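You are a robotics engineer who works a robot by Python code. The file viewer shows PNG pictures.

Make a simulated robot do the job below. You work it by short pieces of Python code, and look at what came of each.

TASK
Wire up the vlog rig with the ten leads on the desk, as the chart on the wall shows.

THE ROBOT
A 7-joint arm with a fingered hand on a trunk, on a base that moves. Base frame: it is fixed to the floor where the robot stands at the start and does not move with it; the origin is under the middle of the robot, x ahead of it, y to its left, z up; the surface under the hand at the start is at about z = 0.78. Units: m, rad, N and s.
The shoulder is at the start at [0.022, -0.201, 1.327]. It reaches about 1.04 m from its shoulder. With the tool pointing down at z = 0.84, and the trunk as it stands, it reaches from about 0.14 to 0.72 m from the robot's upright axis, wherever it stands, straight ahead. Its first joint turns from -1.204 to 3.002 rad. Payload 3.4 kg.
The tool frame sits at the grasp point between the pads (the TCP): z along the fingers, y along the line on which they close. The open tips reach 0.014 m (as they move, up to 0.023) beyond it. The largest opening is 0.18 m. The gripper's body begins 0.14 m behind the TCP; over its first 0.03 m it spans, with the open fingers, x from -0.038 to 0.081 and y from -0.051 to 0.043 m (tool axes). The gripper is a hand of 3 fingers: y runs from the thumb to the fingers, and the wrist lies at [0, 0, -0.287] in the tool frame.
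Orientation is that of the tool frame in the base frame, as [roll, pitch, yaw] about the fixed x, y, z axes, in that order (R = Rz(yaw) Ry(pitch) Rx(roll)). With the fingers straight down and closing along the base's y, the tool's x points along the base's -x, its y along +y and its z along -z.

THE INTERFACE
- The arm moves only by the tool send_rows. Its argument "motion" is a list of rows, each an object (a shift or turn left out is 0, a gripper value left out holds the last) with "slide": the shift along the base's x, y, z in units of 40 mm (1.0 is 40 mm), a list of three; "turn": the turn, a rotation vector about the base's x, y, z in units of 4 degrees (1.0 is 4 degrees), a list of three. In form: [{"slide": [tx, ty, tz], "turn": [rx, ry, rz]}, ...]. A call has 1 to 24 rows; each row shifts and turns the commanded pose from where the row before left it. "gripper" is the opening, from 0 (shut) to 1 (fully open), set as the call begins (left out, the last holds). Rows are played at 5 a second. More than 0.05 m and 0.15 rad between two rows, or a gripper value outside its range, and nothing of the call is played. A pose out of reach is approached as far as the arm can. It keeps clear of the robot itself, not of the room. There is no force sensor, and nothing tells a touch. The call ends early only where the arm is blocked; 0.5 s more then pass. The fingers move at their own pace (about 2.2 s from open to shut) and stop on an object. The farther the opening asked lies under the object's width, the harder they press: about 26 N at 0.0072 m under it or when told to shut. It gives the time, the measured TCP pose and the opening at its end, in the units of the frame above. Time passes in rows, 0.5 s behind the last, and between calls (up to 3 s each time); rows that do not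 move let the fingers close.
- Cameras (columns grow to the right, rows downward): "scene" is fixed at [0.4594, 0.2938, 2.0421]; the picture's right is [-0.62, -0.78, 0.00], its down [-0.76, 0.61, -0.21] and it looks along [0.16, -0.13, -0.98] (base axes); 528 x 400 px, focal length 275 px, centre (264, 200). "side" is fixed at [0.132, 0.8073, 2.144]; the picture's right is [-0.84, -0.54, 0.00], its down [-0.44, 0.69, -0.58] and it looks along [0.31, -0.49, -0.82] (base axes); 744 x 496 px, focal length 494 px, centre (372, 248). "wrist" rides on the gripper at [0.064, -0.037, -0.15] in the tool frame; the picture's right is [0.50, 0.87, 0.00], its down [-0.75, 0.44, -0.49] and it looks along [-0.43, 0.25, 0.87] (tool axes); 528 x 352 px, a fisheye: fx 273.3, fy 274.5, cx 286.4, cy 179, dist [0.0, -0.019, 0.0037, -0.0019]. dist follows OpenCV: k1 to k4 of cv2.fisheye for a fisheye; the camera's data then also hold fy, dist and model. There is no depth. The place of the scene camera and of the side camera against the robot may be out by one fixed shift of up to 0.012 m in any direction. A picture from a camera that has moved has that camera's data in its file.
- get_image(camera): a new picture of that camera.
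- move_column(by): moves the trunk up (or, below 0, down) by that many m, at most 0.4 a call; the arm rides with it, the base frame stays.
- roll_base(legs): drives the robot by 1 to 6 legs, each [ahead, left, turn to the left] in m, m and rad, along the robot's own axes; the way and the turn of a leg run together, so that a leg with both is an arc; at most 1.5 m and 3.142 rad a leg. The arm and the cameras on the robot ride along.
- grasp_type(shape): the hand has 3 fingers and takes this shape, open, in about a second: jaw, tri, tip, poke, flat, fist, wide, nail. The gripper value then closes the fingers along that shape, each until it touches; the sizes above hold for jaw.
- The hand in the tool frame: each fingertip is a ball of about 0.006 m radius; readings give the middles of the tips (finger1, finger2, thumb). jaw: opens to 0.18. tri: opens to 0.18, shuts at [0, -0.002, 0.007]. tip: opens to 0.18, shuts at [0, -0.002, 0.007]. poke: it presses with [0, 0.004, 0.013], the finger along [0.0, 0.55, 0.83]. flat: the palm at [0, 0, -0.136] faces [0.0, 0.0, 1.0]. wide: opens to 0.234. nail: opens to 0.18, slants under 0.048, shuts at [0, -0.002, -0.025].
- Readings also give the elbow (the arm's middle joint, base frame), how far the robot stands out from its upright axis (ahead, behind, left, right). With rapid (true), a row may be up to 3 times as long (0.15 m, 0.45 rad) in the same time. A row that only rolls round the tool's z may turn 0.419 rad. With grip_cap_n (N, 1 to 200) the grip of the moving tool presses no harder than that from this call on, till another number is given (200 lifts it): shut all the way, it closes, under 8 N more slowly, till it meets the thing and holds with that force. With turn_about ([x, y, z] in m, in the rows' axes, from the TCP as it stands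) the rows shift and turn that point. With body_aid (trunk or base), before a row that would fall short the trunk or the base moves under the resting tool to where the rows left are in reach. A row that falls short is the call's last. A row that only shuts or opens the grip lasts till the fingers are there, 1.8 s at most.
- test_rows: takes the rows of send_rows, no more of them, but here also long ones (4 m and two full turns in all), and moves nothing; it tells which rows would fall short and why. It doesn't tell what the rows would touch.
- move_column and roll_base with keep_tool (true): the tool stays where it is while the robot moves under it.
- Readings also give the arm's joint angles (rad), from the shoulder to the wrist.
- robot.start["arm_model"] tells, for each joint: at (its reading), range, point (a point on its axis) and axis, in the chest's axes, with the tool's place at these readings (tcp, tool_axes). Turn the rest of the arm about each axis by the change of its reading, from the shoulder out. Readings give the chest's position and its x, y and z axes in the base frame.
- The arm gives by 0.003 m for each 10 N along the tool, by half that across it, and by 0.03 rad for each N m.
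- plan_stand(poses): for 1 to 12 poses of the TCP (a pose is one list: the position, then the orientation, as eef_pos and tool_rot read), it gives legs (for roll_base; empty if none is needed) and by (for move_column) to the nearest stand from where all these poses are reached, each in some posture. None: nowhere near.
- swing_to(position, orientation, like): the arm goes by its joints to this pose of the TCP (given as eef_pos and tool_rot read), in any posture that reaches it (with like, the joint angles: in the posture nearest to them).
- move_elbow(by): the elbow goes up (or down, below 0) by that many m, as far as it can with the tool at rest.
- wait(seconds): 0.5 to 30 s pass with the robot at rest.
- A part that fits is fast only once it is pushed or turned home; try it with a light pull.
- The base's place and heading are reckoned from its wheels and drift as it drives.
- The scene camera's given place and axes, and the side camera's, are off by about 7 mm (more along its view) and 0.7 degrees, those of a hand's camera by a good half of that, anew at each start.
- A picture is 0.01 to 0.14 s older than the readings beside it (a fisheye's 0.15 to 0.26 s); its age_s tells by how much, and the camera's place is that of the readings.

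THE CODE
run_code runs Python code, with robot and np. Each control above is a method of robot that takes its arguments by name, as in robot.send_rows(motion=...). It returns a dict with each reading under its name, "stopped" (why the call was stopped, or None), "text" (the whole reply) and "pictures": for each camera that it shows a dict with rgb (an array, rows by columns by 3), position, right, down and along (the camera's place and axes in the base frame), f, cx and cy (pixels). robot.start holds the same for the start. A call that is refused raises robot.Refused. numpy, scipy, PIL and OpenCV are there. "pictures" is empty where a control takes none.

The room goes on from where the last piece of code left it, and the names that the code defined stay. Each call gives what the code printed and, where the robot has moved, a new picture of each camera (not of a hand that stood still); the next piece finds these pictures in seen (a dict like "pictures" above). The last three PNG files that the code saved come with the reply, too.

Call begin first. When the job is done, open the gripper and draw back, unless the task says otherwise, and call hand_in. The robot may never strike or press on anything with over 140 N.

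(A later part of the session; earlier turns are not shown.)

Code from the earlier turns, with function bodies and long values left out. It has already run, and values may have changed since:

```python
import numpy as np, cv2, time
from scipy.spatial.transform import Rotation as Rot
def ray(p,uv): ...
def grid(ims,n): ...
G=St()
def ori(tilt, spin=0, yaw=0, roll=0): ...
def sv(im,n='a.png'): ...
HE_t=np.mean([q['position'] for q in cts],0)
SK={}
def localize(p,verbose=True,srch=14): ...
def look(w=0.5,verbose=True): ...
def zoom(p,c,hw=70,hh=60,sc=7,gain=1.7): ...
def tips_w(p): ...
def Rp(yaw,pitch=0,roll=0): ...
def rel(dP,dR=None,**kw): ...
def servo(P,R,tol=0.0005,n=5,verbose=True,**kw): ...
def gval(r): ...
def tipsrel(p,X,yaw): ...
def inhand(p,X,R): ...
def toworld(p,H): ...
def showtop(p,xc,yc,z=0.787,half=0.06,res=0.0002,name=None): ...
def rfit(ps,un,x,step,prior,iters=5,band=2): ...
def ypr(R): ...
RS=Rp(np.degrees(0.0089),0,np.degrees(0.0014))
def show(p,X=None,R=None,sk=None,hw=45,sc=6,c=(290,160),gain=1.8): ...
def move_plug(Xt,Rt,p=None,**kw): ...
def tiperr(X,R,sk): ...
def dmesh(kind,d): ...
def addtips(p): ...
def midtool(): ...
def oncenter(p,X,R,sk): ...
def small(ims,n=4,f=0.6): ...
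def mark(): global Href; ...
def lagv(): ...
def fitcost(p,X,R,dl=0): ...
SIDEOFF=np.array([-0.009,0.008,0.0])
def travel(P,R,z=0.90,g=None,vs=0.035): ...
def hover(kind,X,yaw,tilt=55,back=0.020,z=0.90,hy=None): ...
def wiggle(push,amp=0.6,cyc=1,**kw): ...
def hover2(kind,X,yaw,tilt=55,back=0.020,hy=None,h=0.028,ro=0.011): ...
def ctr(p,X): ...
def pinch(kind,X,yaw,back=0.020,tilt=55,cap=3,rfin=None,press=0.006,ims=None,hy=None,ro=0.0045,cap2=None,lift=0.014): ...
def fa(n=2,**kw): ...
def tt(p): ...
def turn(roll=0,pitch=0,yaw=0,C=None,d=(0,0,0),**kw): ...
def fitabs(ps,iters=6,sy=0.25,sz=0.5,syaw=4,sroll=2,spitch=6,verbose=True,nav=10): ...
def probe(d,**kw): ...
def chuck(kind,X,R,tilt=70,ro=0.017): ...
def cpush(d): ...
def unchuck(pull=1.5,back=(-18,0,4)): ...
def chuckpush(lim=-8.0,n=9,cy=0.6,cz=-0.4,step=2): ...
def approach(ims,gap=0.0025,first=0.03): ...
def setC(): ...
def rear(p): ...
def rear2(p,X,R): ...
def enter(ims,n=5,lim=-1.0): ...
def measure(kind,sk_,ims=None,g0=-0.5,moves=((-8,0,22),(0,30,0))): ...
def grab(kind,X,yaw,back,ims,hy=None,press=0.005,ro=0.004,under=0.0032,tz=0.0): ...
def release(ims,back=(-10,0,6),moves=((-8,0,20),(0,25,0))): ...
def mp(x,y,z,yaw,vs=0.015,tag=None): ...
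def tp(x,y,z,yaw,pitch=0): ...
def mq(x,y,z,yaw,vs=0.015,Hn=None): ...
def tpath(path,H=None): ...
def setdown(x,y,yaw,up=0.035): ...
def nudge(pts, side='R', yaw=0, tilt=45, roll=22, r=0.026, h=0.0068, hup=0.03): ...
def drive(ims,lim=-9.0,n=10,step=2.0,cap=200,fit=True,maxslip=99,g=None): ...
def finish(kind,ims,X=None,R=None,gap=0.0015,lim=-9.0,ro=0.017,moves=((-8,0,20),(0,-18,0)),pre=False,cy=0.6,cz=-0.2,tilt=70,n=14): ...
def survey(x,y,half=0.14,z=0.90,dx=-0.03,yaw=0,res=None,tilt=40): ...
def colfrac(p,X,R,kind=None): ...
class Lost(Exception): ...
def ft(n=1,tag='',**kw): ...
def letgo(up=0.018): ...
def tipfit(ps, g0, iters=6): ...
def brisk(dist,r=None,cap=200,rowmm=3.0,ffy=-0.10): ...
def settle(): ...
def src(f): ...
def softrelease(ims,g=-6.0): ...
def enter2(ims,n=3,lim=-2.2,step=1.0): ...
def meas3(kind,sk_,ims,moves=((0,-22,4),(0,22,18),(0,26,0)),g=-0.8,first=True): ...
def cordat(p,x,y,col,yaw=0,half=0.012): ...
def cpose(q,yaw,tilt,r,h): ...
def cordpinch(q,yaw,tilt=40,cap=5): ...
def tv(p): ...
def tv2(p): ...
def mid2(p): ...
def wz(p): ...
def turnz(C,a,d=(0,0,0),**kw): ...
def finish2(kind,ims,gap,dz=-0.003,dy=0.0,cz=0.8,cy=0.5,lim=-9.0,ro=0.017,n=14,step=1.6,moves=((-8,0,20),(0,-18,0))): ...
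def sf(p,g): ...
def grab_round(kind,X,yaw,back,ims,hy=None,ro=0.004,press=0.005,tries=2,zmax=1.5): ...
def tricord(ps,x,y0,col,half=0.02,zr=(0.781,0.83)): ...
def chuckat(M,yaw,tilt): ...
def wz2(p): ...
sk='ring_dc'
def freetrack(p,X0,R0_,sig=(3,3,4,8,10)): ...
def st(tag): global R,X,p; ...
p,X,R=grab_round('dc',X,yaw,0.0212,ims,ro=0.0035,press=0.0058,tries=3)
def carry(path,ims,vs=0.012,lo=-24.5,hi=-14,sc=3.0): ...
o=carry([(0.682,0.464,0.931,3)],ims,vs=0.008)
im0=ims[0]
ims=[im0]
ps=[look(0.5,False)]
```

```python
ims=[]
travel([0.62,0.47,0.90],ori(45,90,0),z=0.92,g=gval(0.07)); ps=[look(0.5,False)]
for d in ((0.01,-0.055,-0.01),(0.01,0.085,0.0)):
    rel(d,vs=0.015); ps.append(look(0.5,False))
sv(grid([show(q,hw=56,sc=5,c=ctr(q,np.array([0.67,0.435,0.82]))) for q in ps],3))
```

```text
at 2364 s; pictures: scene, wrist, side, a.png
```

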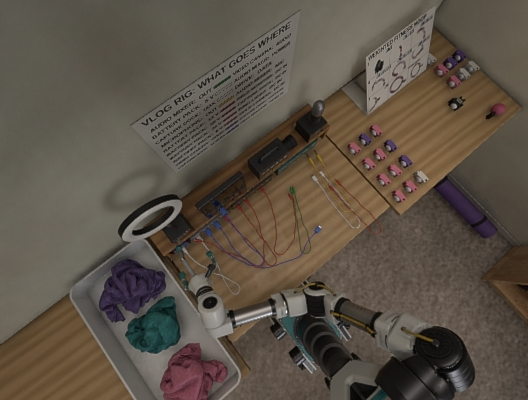

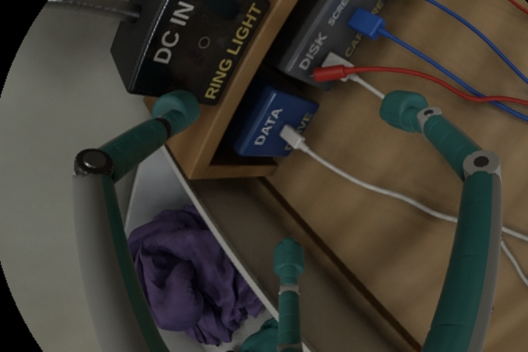

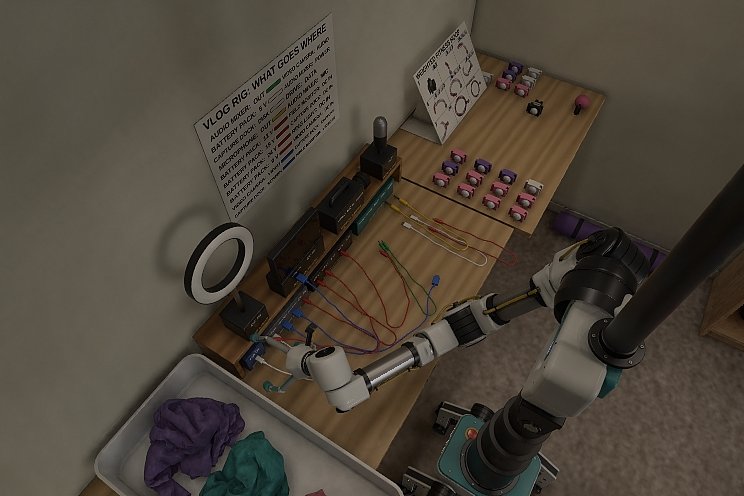

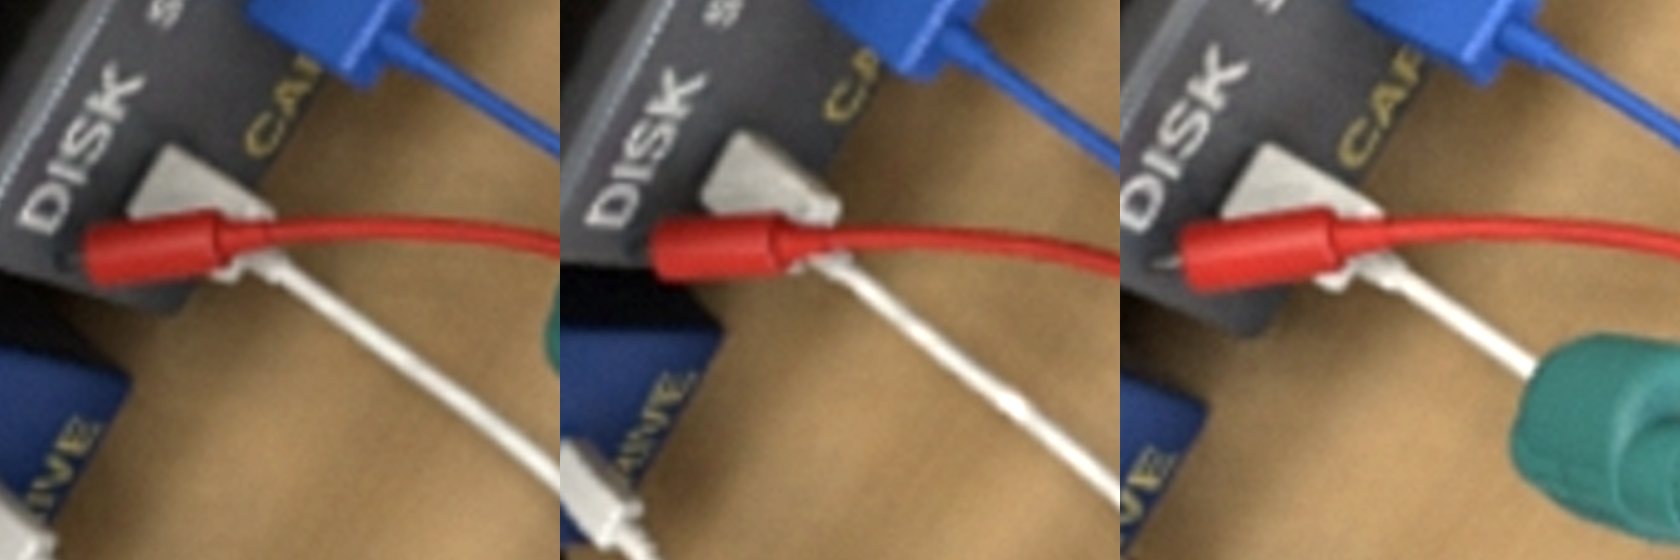

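```python
G.kind='dc'
def poseFit(ps,kind,X0,starts,iters=8,sig=(5,5,5,12,12)):
    G.kind=kind
    def un(x): return dmesh(kind,x[5]),X0+x[:3]*1e-3,Rp(x[3],x[4],0)
    c0=[(sum(fitcost(p,*un(np.array(list(s_)+[0.1]))[1:]) for p in ps),s_) for s_ in starts]; x0=np.array(list(min(c0)[1])+[0.1],float)
    x,sd,c,As=rfit(ps,un,x0,np.array([.25,.25,.25,1,1,.2]),lambda x:(x-x0)/np.r_[sig,0.2],iters)
    _,X,R=un(x); print('front',np.round(X*1e3,1),'ypr',np.round(x[3:5],1),'dl %.2f cost %.2f'%(x[5],c)); return X,R
def tri(ps,us):
    A=np.zeros((3,3)); b=np.zeros(3)
    for p,u in zip(ps,us):
        d=ray(p,np.array([u],float))[0]; d=d/np.linalg.norm(d); M=np.eye(3)-np.outer(d,d); A+=M; b+=M@p['position']
    return np.linalg.solve(A,b)
cs=[np.array(ctr(q,np.array([0.67,0.435,0.82]))) for q in ps]
fr=tri(ps,[c-56+np.array(u)/5 for c,u in zip(cs,((92,260),(662-560,252),(1192-1120,260)))]); hn=tri(ps,[c-56+np.array(u)/5 for c,u in zip(cs,((268,237),(830-560,243),(1388-1120,235)))])
d=(fr-hn)/np.linalg.norm(fr-hn); yw=np.degrees(np.arctan2(d[1],d[0])); pt=np.degrees(np.arcsin(d[2])); print(fr,hn,yw,pt)
X,R=poseFit(ps,'dc',fr,[(a,b,0,yw,pt) for a in (-2,0,2) for b in (-1,0,1)])
sv(grid([show(q,X,R,hw=45,sc=6,c=ctr(q,X-R[:,0]*0.02)) for q in ps],3))
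for x,y in ((0.66,0.425),(0.645,0.415),(0.63,0.407),(0.61,0.40)):
    a,s=tricord(ps,x,y,'red',zr=(0.79,0.86)); print(np.round(a*1e3,1),round(float(s),1))
```

```text
[0.7011 0.4518 0.8313] [0.6759 0.4298 0.8228] 41.15287636995912 14.265842032065587
front [701.3 451.4 830.8] ypr [41.2 12.2] dl -0.03 cost 0.34
[660. 417. 818.] 2.0
[645. 407. 812.] 2.0
[630.  401.  814.5] 1.1
[610.  395.  803.5] 1.3
at 2364 s; pictures: a.png
```

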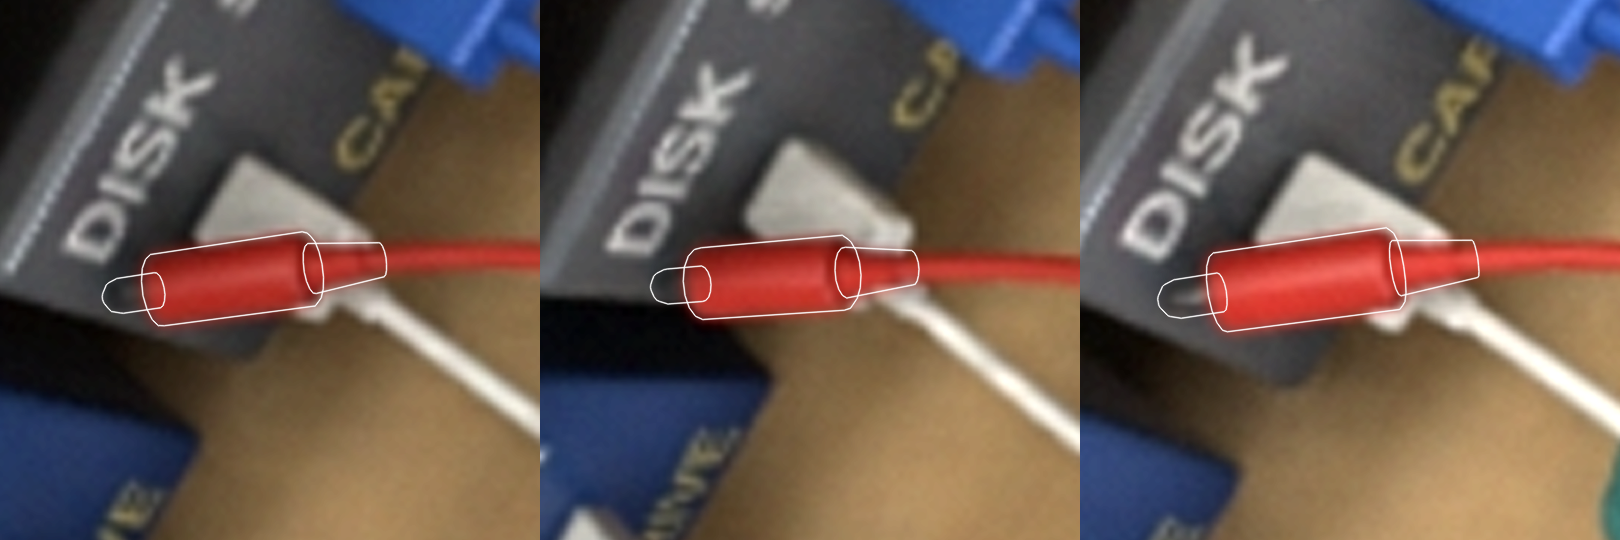

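```python
ims=[]
M=np.array([0.6635,0.4193,0.8190]); Rc=ori(52,90,33,12); P=M-Rc@np.array([0,0,0.007]); up=-Rc[:,1]*0.5+np.array([0,0,0.6])
travel(P+[-0.02,-0.01,0.04],Rc,z=0.89,g=gval(0.0135)); p=servo(P+[-0.004,-0.004,0.018],Rc,0.001,2,False); ims.append(show(p,X,R,hw=70,sc=4))
rel([0.004,0.004,-0.018],vs=0.004); p=servo(P,Rc,0.0008,2,False); ims.append(show(p,X,R,hw=70,sc=4)); print(np.round(tips_w(p)*1e3,1))
sv(grid(ims,2))
```

```text
[[664.6 407.3 811.9]
 [652.4 427.1 815.6]
 [672.7 421.7 830.5]]
at 2374 s; pictures: scene, wrist, side, a.png
```

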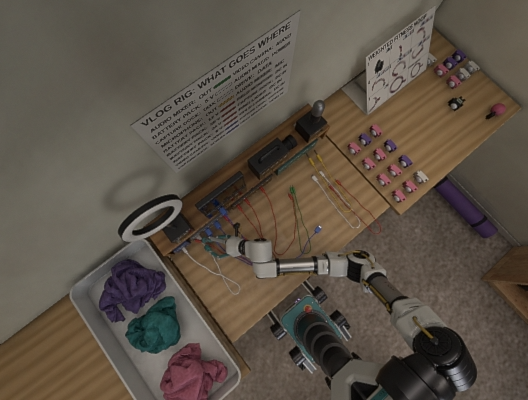

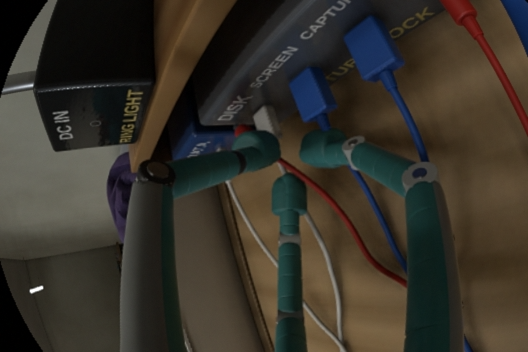

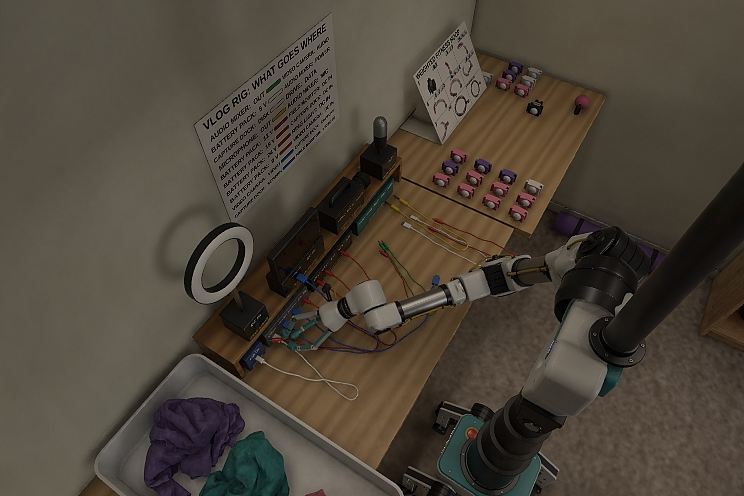

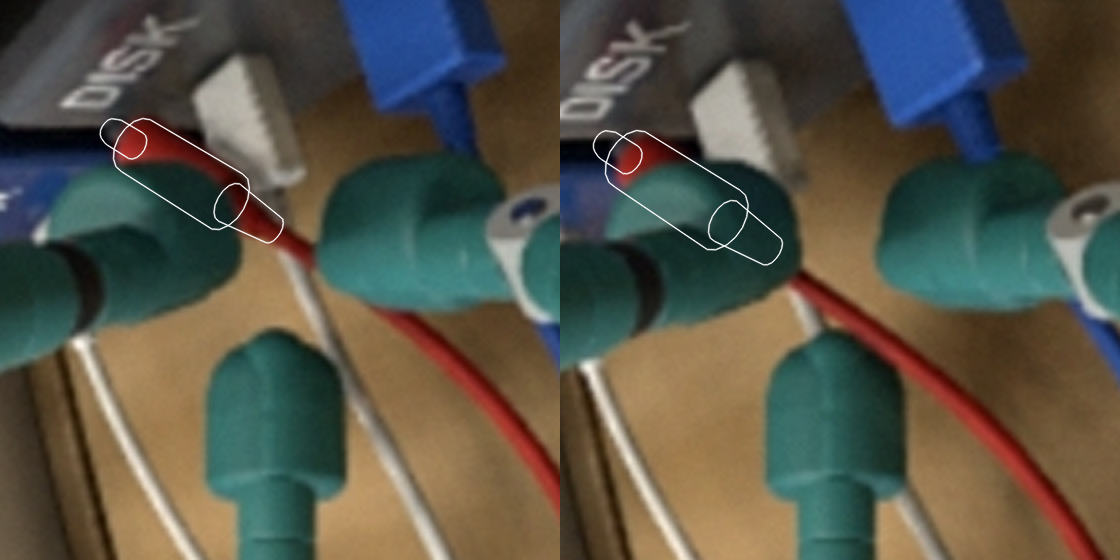

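```python
ims=[]
rel([0,0,0],gripper=0,grip_cap_n=5,hold=5); p=look(0.5,False); print(G.r['width'],tt(p)); ims.append(show(p,hw=70,sc=4))
rel([-0.012,-0.004,0.012],vs=0.004); p=look(0.5,False); ims.append(show(p,hw=70,sc=4))
rel([-0.025,0.01,0.025],vs=0.006); p=look(0.5,False); ims.append(show(p,hw=70,sc=4)); print(np.round(tips_w(p)*1e3))
sv(grid(ims,3))
```

```text
0.0 [[5.3, 4.2, 8.4], [-6.1, 4.2, 9.3], [-0.1, -3.1, 7.6]]
[[629. 422. 851.]
 [624. 430. 853.]
 [629. 427. 857.]]
at 2380 s; pictures: scene, wrist, side, a.png
```

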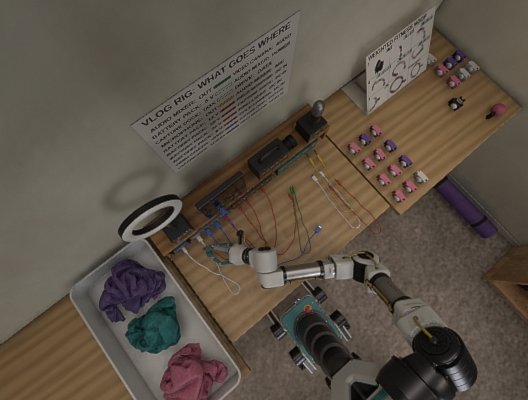

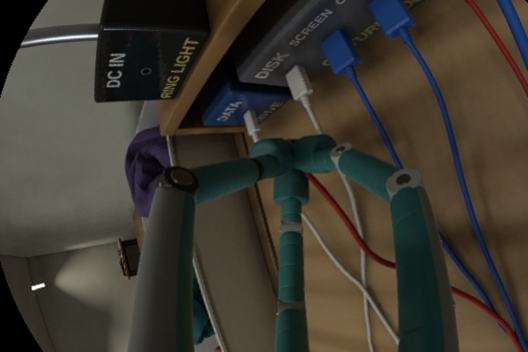

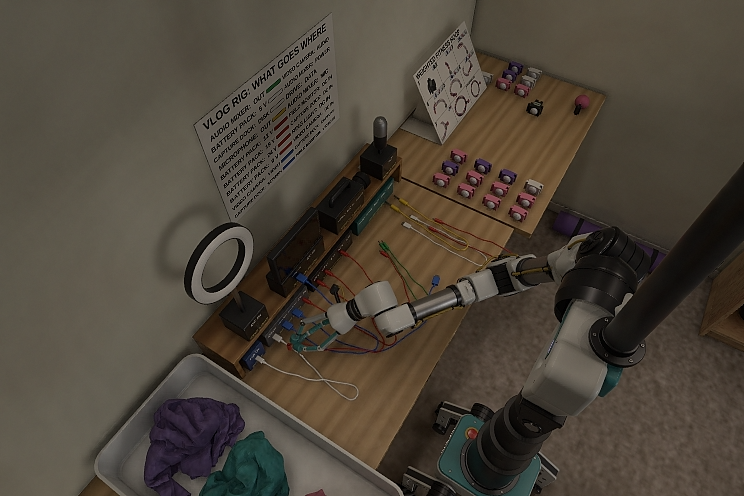

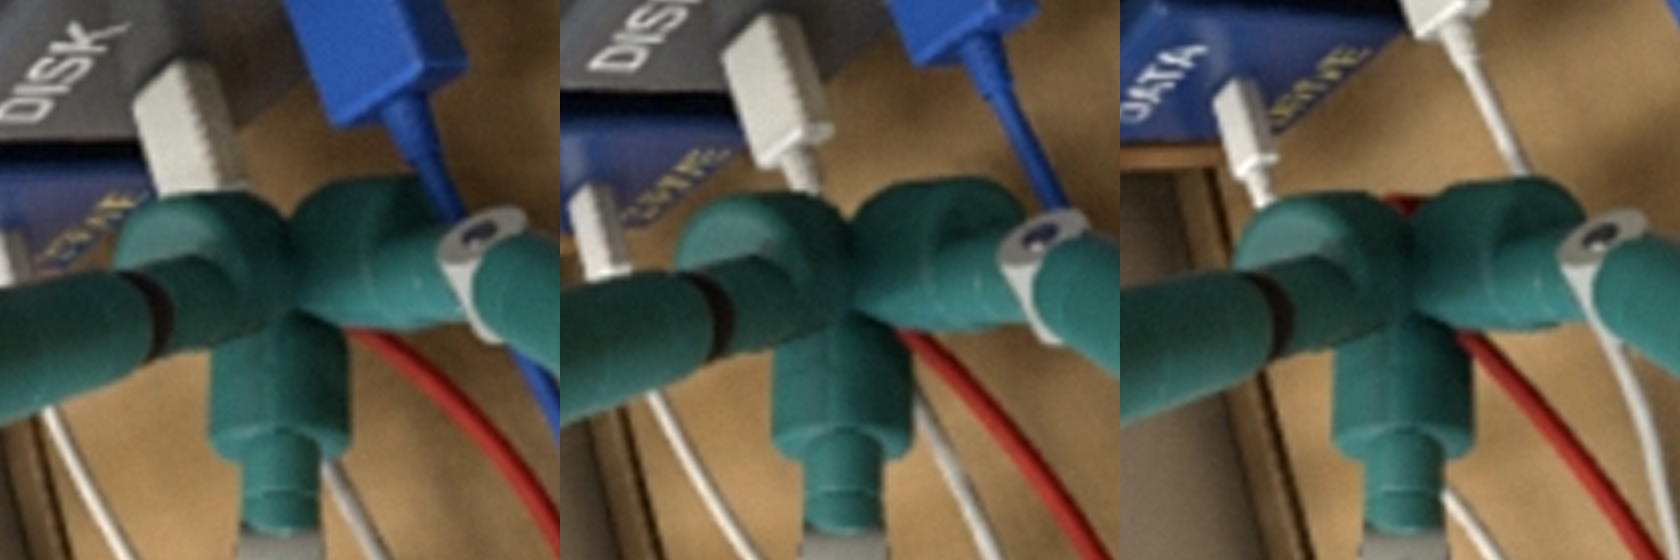

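```python
ims=[]
def chuckto(M,yaw,tilt,roll=0,**kw):
    Rc=ori(tilt,90,yaw,roll); p=G.p; rel(np.array(M)-Rc@np.array([0,0,0.007])-p['Pt'],Rc@p['Rt'].T,**kw); return look(0.5,False)
p=chuckto([0.58,0.52,0.862],33,50,vs=0.008,vr=0.05); ims.append(show(p,hw=50,sc=5,gain=2.2))
p=chuckto([0.575,0.525,0.858],33,32,vs=0.008,vr=0.05); ims.append(show(p,hw=50,sc=5,gain=2.2)); print(tt(p))
s_=robot.get_image(camera='side')['pictures']['side']; q=dict(s_); q['position']=s_['position']+SIDEOFF
u=ctr(q,np.array([0.575,0.525,0.84])); ims.append(zoom(s_,u,25,25,10,2.0)[0])
sv(grid(ims,3))
```

```text
[[5.3, 4.2, 8.4], [-4.4, 3.7, 9.2], [-0.3, -1.9, 8.3]]
at 2390 s; pictures: scene, wrist, side, a.png
```

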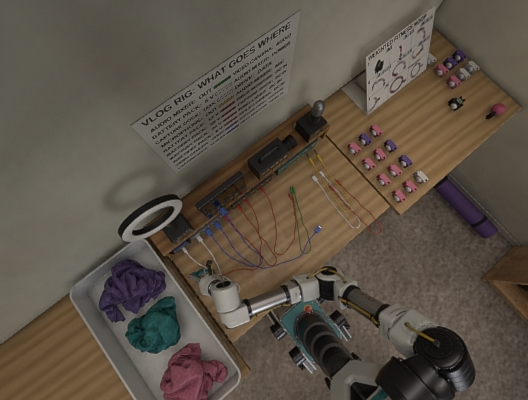

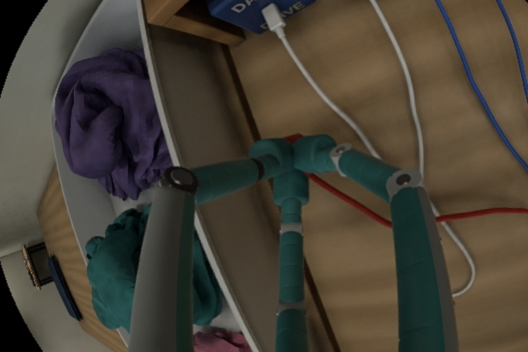

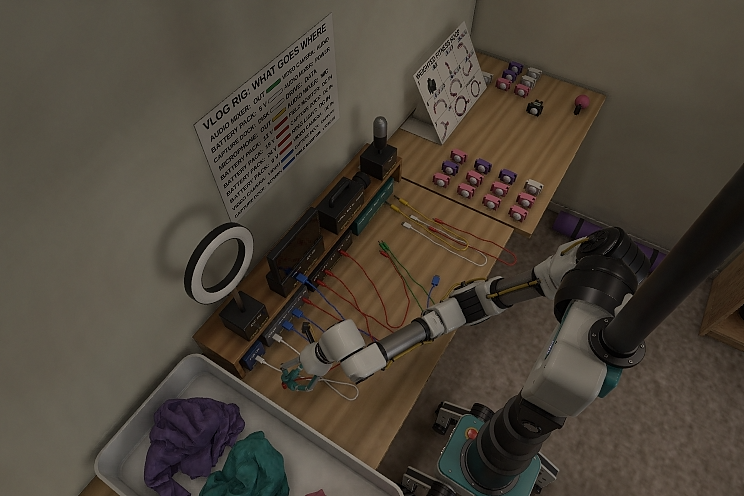

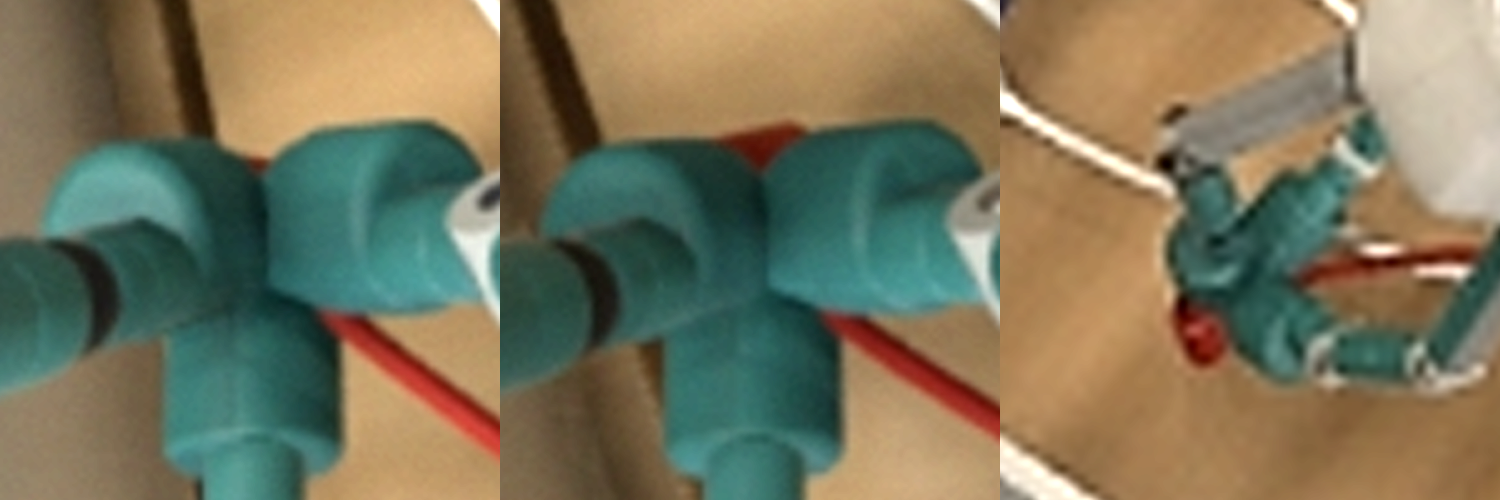

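```python
ims=[]
def sidez(P,hw=20,sc=10):
    s_=robot.get_image(camera='side')['pictures']['side']; q=dict(s_); q['position']=s_['position']+SIDEOFF
    return zoom(s_,ctr(q,np.array(P)),hw,hw,sc,2.0)[0]
def both(p): ims.append(show(p,hw=40,sc=5,gain=2.2,c=(292,150))); ims.append(sidez(tips_w(p).mean(0)-[0,0,0.01]))
rel([0,0,-0.018],vs=0.004); p=look(0.5,False); both(p)
rel([0,0,-0.005],vs=0.003); p=look(0.5,False); both(p); print(np.round(tips_w(p).mean(0)*1e3,1),tt(p))
rel([0,0,0],gripper=gval(0.0084),hold=3); p=look(0.5,False); both(p); print(G.r['width'],tt(p))
sv(grid(ims[0::2]+ims[1::2],3))
```

```text
[573.8 524.4 833.7] [[5.3, 4.2, 8.4], [-4.4, 3.7, 9.2], [-0.3, -1.9, 8.3]]
0.0044 [[8.6, 3.7, 6.8], [-8.3, 4.9, 6.8], [0.4, -9.2, 8.4]]
at 2399 s; pictures: scene, wrist, side, a.png
```

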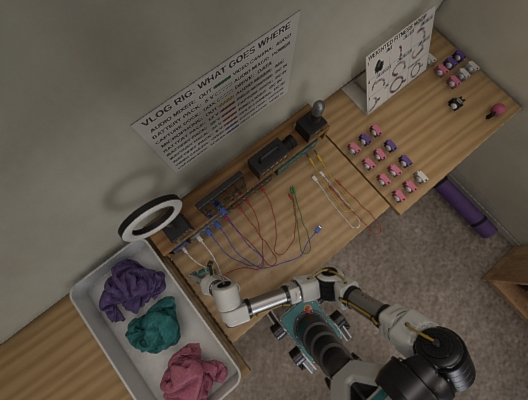

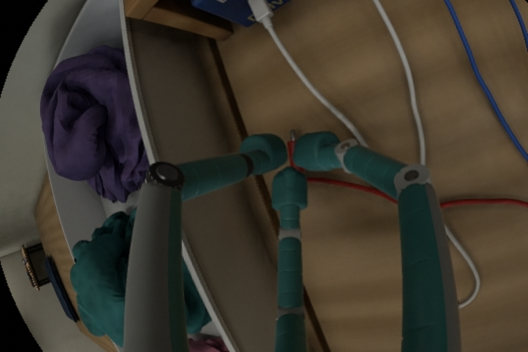

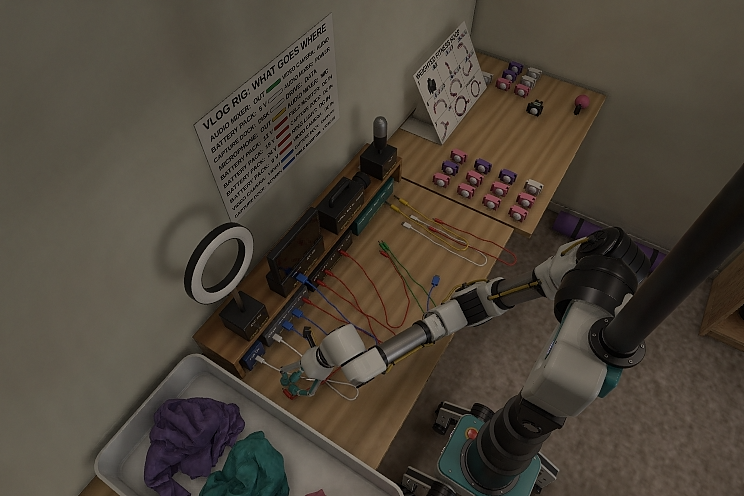

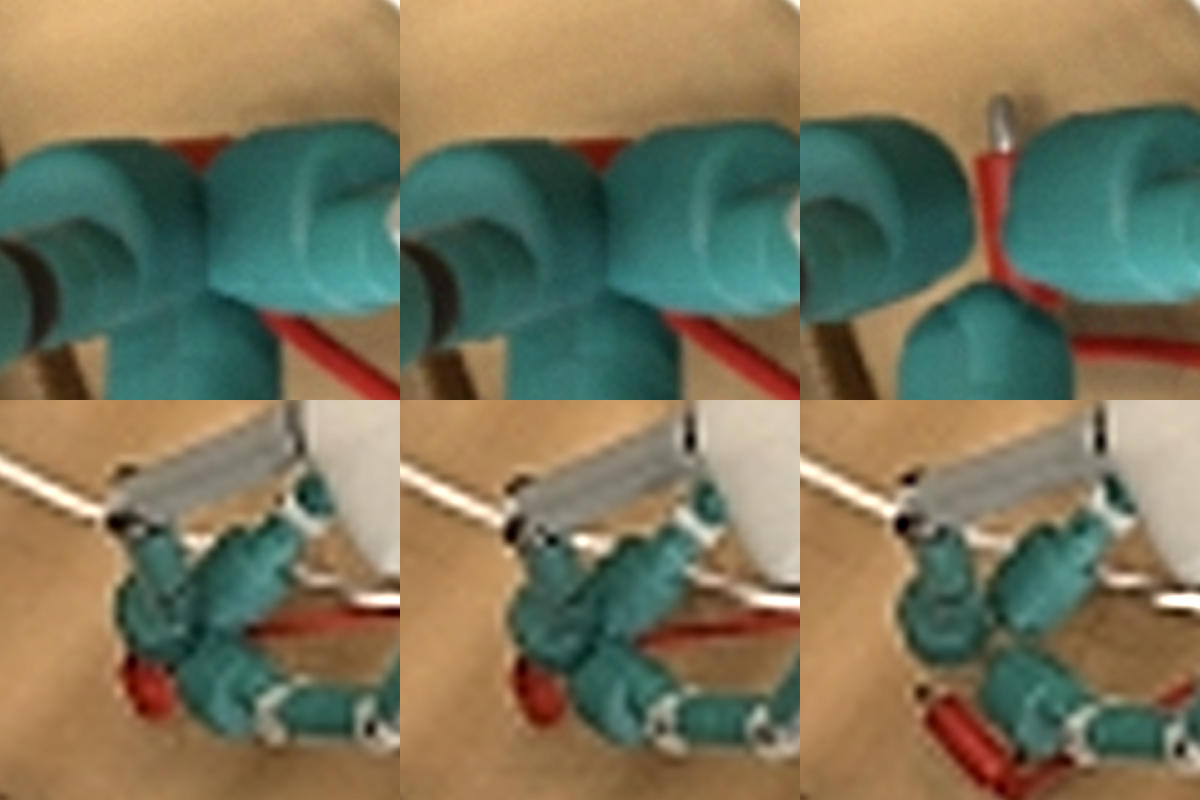

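```python
rel([0,0,0.01],vs=0.01,gripper=gval(0.05),grip_cap_n=200,hold=2); look(0.5,False)
travel([0.55,0.51,0.85],ori(30,90,10),z=0.86,g=gval(0.05)); p=look(0.5,False)
showtop(p,0.575,0.515,z=0.787,half=0.06,res=0.00015,name='b.png')
```

```text
at 2404 s; pictures: scene, wrist, side, b.png
```

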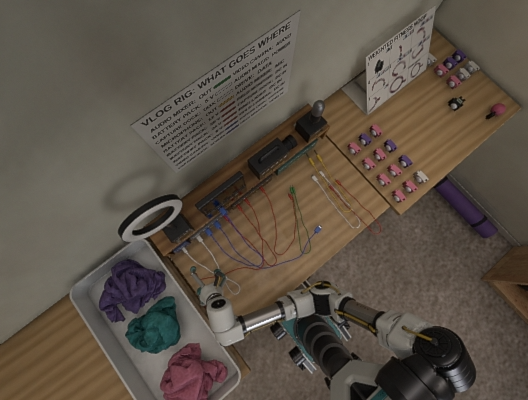

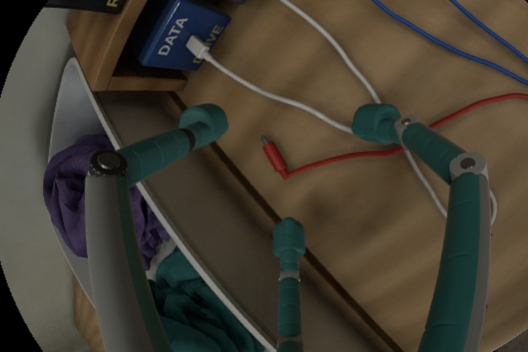

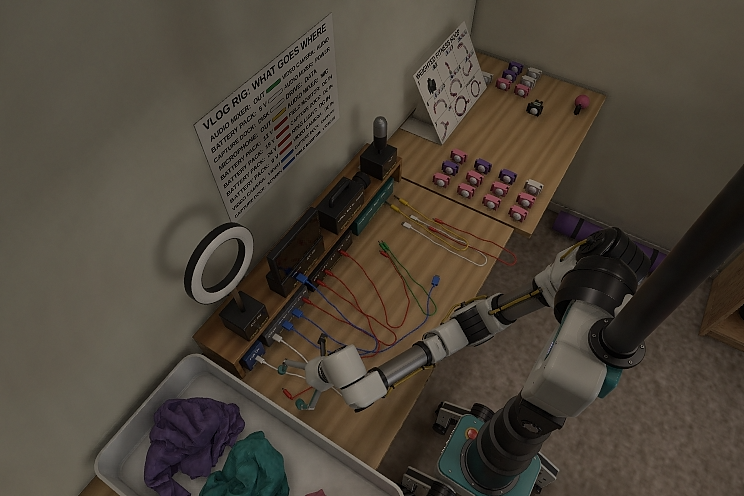

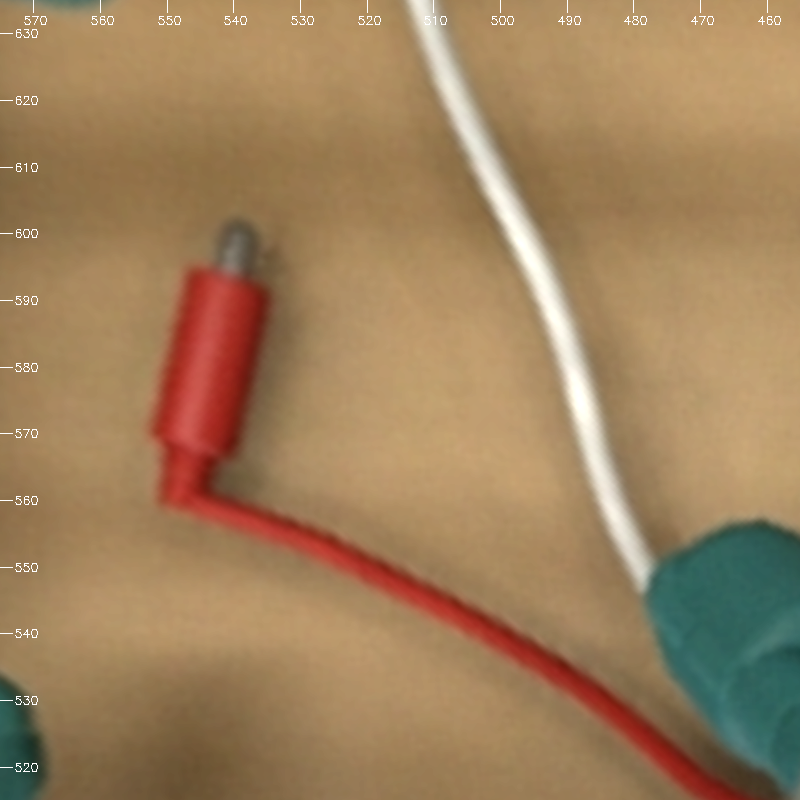

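```python
def poke(sk_,dy,dz=0.004,tilt=55,n=9):
    Rc=RS@ori(tilt,90,0); tgt=SK[sk_]+RS@np.array([-0.013,dy,dz]); P=tgt-Rc@np.array([0,-0.006,0.007])
    travel(P-[0.01,0,0],Rc,z=0.93,g=0.0); p=servo(P,Rc,0.0006,3,False); mark()
    for k in range(n):
        rel(RS@np.array([1.2,0,0])*1e-3,vs=0.002); p=look(0.5,False); t=(tips_w(p)-SK[sk_])@RS*1e3; print(np.round(t[:,0],1),'lag',np.round(lagv(),1),p['nlm'],'vs reading',np.round((p['Pt']-np.array(G.r['eef_pos']))*1e3,1))
        if lagv()[0]<-1.6: break
    rel([-0.025,0,0],vs=0.01); look(0.5,False)
poke('ring_dc',0.014)
```

```text
[-18.2 -18.2 -15. ] lag [0.  0.5 0.8] 15 vs reading [ 1.3 -1.4  0.7]
[-17.5 -17.5 -14.2] lag [-0.4 -0.1  0.4] 15 vs reading [-0.2 -1.1  0.6]
[-15.9 -15.9 -12.6] lag [-0.   0.7  0.2] 15 vs reading [ 1.2 -1.4  0.7]
[-15.7 -15.7 -12.4] lag [-1.   0.7  0.1] 15 vs reading [ 1.2 -1.3  0.6]
[-13.9 -13.9 -10.6] lag [-0.4  0.6  1.1] 15 vs reading [-1.5 -0.3  0.9]
[-13.  -13.   -9.8] lag [-0.8  0.9  1.1] 15 vs reading [-0.1 -0.1 -0.3]
[-11.3 -11.3  -8. ] lag [-0.2  0.8  0.9] 15 vs reading [-0.9 -1.7  0. ]
[-11.4 -11.4  -8.1] lag [-1.5  0.9  0.9] 15 vs reading [-0.9 -1.8  0. ]
[-9.8 -9.7 -6.5] lag [-1.1  0.9  0.9] 15 vs reading [-0.6 -1.2  0.3]
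at 2423 s; pictures: scene, wrist, side
```

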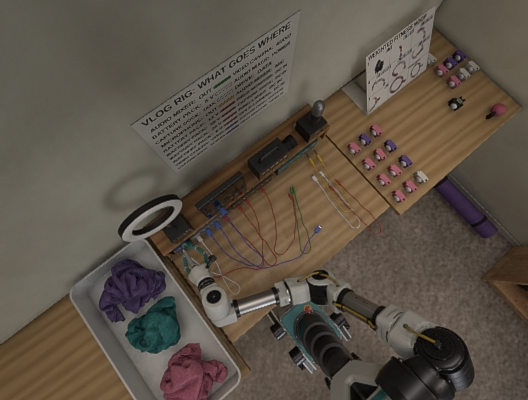

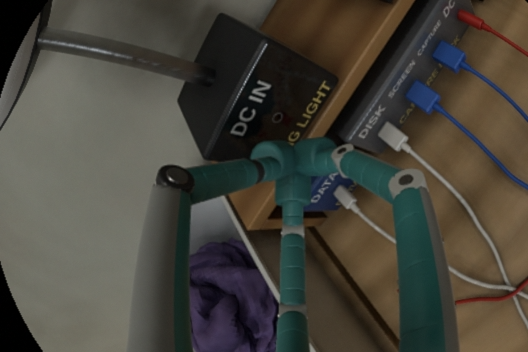

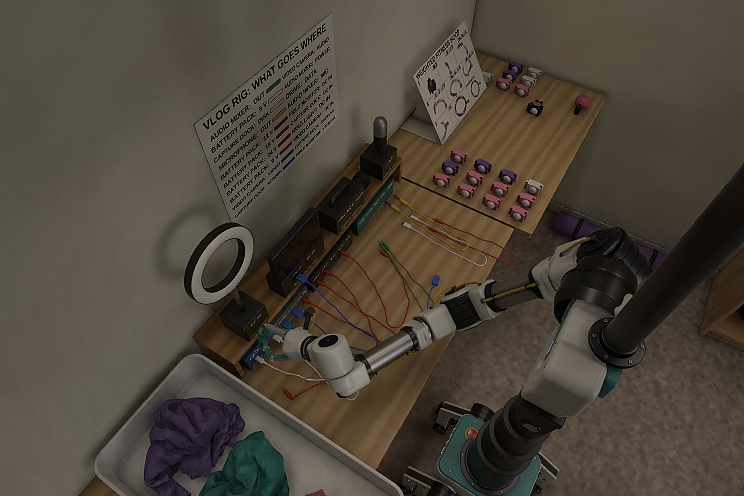

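```python
def tieH():
    Xh,Rh=G.H; a=Rh[:,0]; y=np.array([-1.,0,0]); y=y-a*(a@y); y/=np.linalg.norm(y); G.H=(Xh,np.c_[a,y,np.cross(a,y)])
def rtrack(p,sa=1.5,sang=2.5,it=4,sz=0.7):
    tieH(); addtips(p); mid=p['Pt']+p['Rt']@midtool(); X0,R0_=toworld(p,G.H)
    c=[(fitcost(p,X0+R0_[:,0]*s*1e-3,R0_,0.1)+0.004*abs(s),s) for s in (0,-1.2,-2.5,1.2)]; s0=min(c)[1]
    piv=np.array([-0.02,0,0]); C0=X0+R0_@piv
    def un(x):
        R=R0_@Rp(x[3],x[4],0); return dmesh(G.kind,x[5]),C0+R0_@x[:3]*1e-3-R@piv,R
    def prior(x):
        _,X,R=un(x); q=R.T@(mid-X)*1e3
        return np.r_[(q[1]-G.ty)/0.3,(q[2]-G.tz)/sz,x[0]/sa,x[1:3]/1.5,x[3:5]/sang,(x[5]-0.08)/0.08]*1.5
    x,sd,c,_=rfit([p],un,np.array([s0,0,0,0,0,0.08]),np.array([.25,.25,.25,1,1,0.2]),prior,it)
    _,X,R=un(x); G.H=inhand(p,X,R); tieH(); G.cost=c; return toworld(p,G.H)
def rl(tag='',ims=None,**kw):
    p=look(0.5,False); X,R=rtrack(p,**kw); m=R.T@(p['Pt']+p['Rt']@midtool()-X)*1e3; f=colfrac(p,X,R); G.m=m; G.f=f; t=np.array(tt(p))
    e=tiperr(X,R,sk); near=np.linalg.norm(e)<30
    print(tag,'tip' if near else 'at',np.round(e,1) if near else np.round(X*1e3),'ypr',np.round(ypr(RS.T@R),1),'mid',np.round(m,1),('oc '+str(np.round(oncenter(p,X,R,sk),1))+' lag '+str(np.round(lagv(),1))) if near else '','sc %.1f w %.4f c %.2f f %.1f n %d t %.0f'%(t[0,1]-t[1,1],G.r['width'],G.cost,f,p['nlm'],p['r']['t']))
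    if ims is not None: ims.append(show(p,X,R,sk if near else None))
    if f<0.3: raise Lost('plug not seen')
    return p,X,R
def rmove(x,y,z,yaw,roll,pitch=0,vs=0.012,vr=0.07): tieH(); return move_plug(np.array([x,y,z]),Rp(yaw,pitch,roll),vs=vs,vr=vr)
def rtest(path):
    tieH(); H=G.H; rows=[]; P0,R0t=G.p['Pt'],G.p['Rt']
    for (x,y,z,yaw,roll) in path:
        R1=Rp(yaw,0,roll)@H[1].T; P1=np.array([x,y,z])-R1@H[0]
        rows.append({'slide':((P1-P0)/0.04).tolist(),'turn':(Rot.from_matrix(R1@R0t.T).as_rotvec()/np.radians(4)).tolist()}); P0,R0t=P1,R1
        print('  cam',np.round(P1+R1@HE_t,3),'wrist',np.round(P1-R1[:,2]*0.287,3))
    return robot.test_rows(motion=rows)['text'].split('\n')[0][:400]
ims=[]; sk='ring_dc'
X,yaw=hover('dc',[0.593,0.541],-12,back=0.022,z=0.88,hy=2)
p,X,R=grab_round('dc',X,yaw,0.0225,ims,hy=0,tries=3)
S=SK[sk]; print(rtest([(0.64,0.53,0.83,20,0),(0.675,0.55,0.85,30,0),(0.66,0.50,0.875,15,40),(0.68,0.466,0.925,3,60),(S[0]+0.002,S[1],S[2],0,60)]))
small(ims,4,0.7)
```

```text
found [592.  540.3 787.3] -13.1 cost 0.14 nlm 3
down [[-19.1, -12.7, 3.2], [-25.7, 13.2, 3.9], [-9.3, 3.5, 22.9]]
shut 0.0098 [[-21.1, -10.2, 0.2], [-24.7, 11.7, 1.3], [-14.7, 1.0, 14.7]] [1.73 3.24 0.  ] 6.5 lag [-0.6  0.3  1.1]
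w 0.0105
lifted tip [-113.77   83.08 -139.91] ypr [-2.6 -2.  -0.1] mid [-23.    0.7   0.3] dl -0.14 cost 0.21 nlm 3 t 2443
[[-22.0, -9.8, 1.5], [-24.0, 11.1, 0.7], [-14.2, 0.1, 16.0]] col 1.0 w 0.0098
  cam [0.544 0.421 0.954] wrist [0.392 0.43  0.996]
  cam [0.6   0.427 0.974] wrist [0.449 0.408 1.016]
  cam [0.572 0.339 0.926] wrist [0.431 0.321 0.996]
  cam [0.561 0.317 0.927] wrist [0.421 0.304 0.999]
  cam [0.593 0.321 0.934] wrist [0.453 0.315 1.006]
every row is in reach
at 2443 s; pictures: scene, wrist, side, a.png
```

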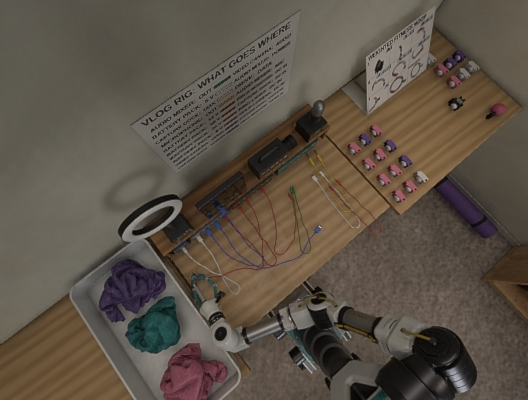

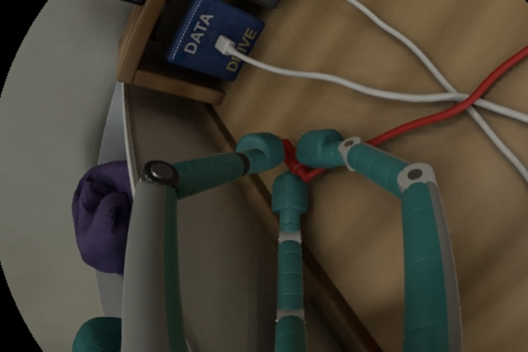

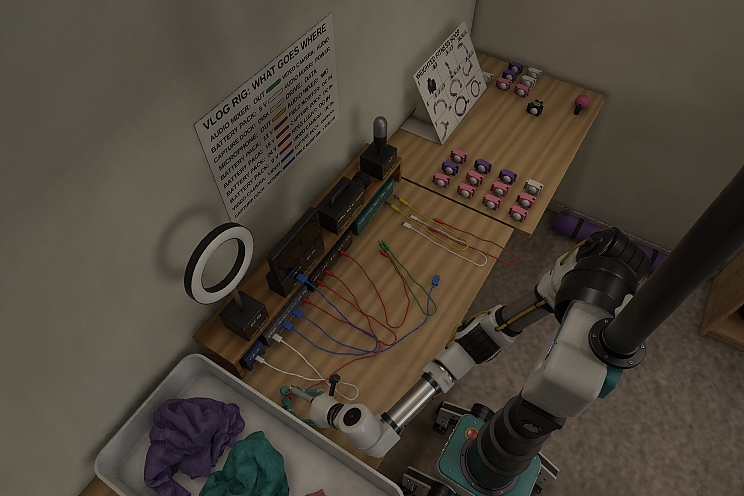

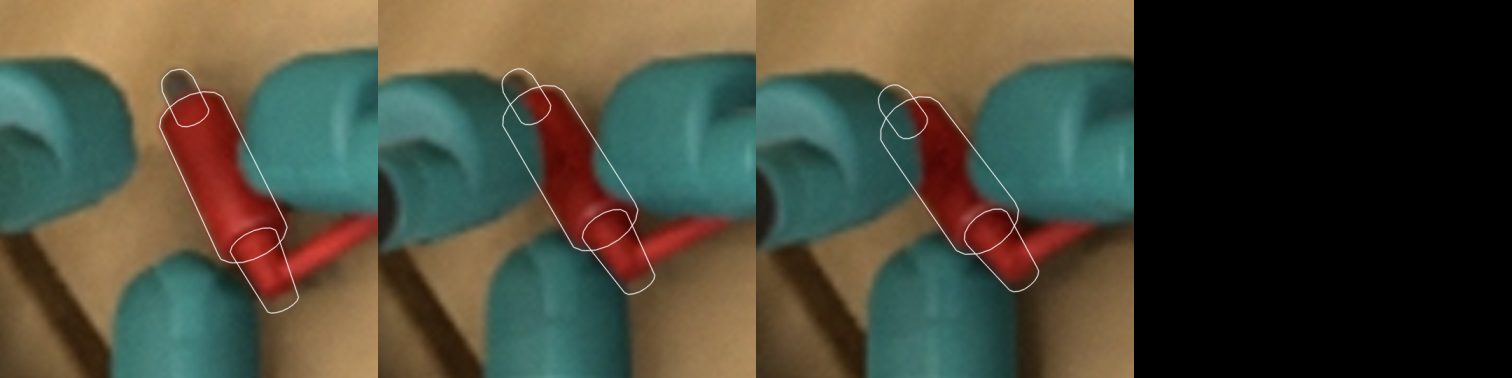

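```python
ims=[]
p,X,R=rl('now',ims)
from PIL import Image
Image.fromarray(ims[0]).save('a.png') if isinstance(ims[0],np.ndarray) else ims[0].save('a.png')
Image.fromarray(p['rgb']).resize((1056,704),Image.LANCZOS).save('b.png')
print(G.r['eef_pos'],G.r['tool_rot'],sk)
```

```text
now at [594. 546. 792.] ypr [-1.6 -3.1 -0.4] mid [-23.    0.5   0.2]  sc -1.4 w 0.0113 c 0.26 f 1.0 n 3 t 2443
[0.5671, 0.5478, 0.8019] [-2.181, -0.003, -1.567] ring_dc
at 2443 s; pictures: scene, wrist, side, a.png, b.png
```

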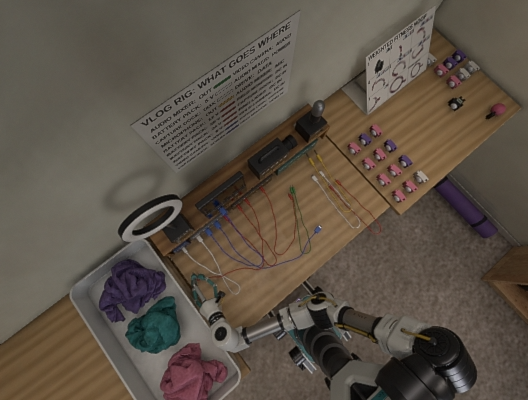

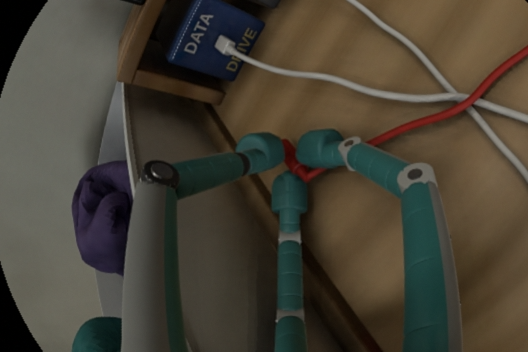

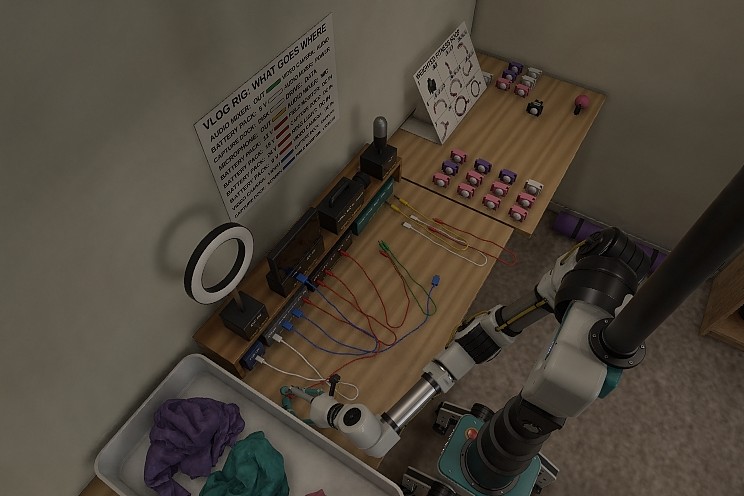

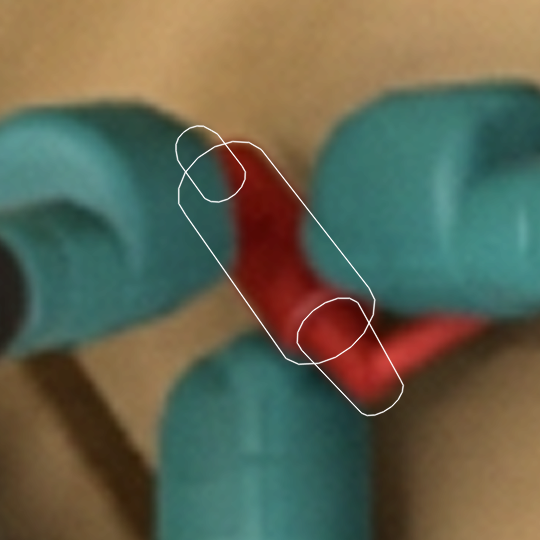

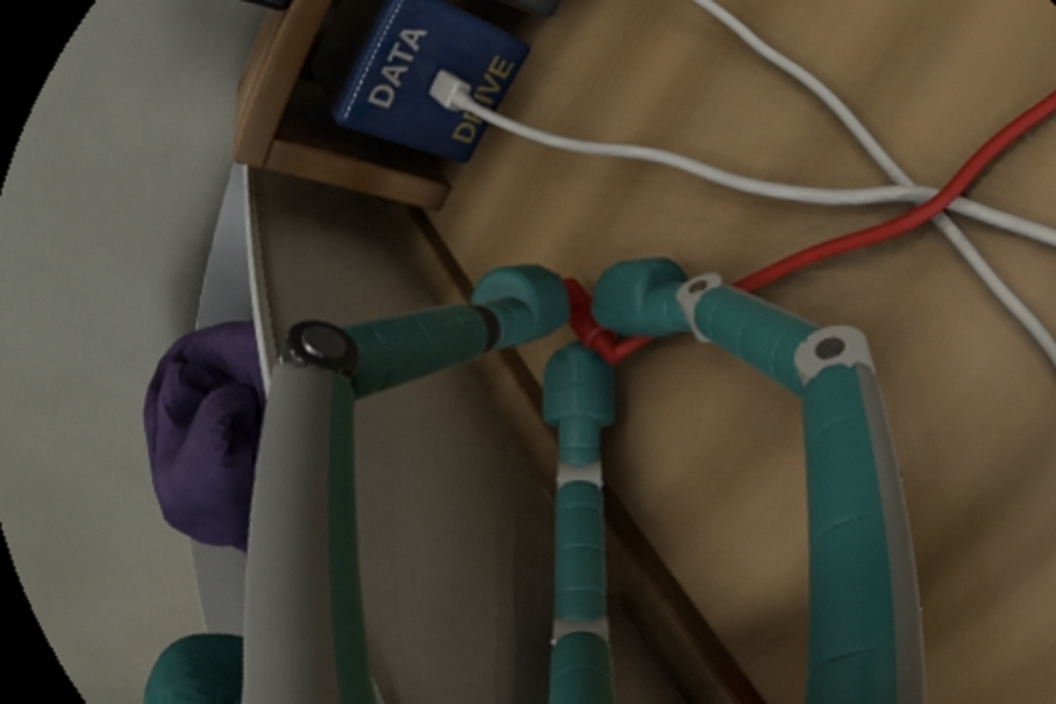

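```python
def sv(ims,name='a.png',cols=3):
    ims=[np.array(i) for i in ims]; h=max(i.shape[0] for i in ims); w=max(i.shape[1] for i in ims)
    n=len(ims); cols=min(cols,n); rows=(n+cols-1)//cols; o=np.zeros((rows*h,cols*w,3),np.uint8)
    for k,i in enumerate(ims): o[(k//cols)*h:(k//cols)*h+i.shape[0],(k%cols)*w:(k%cols)*w+i.shape[1]]=i
    Image.fromarray(o).save(name)
ims=[]
try:
    rmove(0.615,0.54,0.81,10,0); rl('1',ims)
    rmove(0.64,0.53,0.83,20,0); p,X,R=rl('2',ims)
except Lost as e: print('LOST',e)
sv(ims); Image.fromarray(G.p['rgb']).resize((1056,704),Image.LANCZOS).save('b.png')
```

```text
1 at [616. 537. 810.] ypr [ 7.5 -0.3 -0.1] mid [-23.3   0.6   0. ]  sc 0.3 w 0.0092 c 0.24 f 1.0 n 3 t 2445
2 at [638. 530. 830.] ypr [20.8 -0.4  0.2] mid [-22.2   0.5  -0.1]  sc -0.5 w 0.0110 c 0.17 f 1.0 n 3 t 2447
at 2447 s; pictures: scene, wrist, side, a.png, b.png
```

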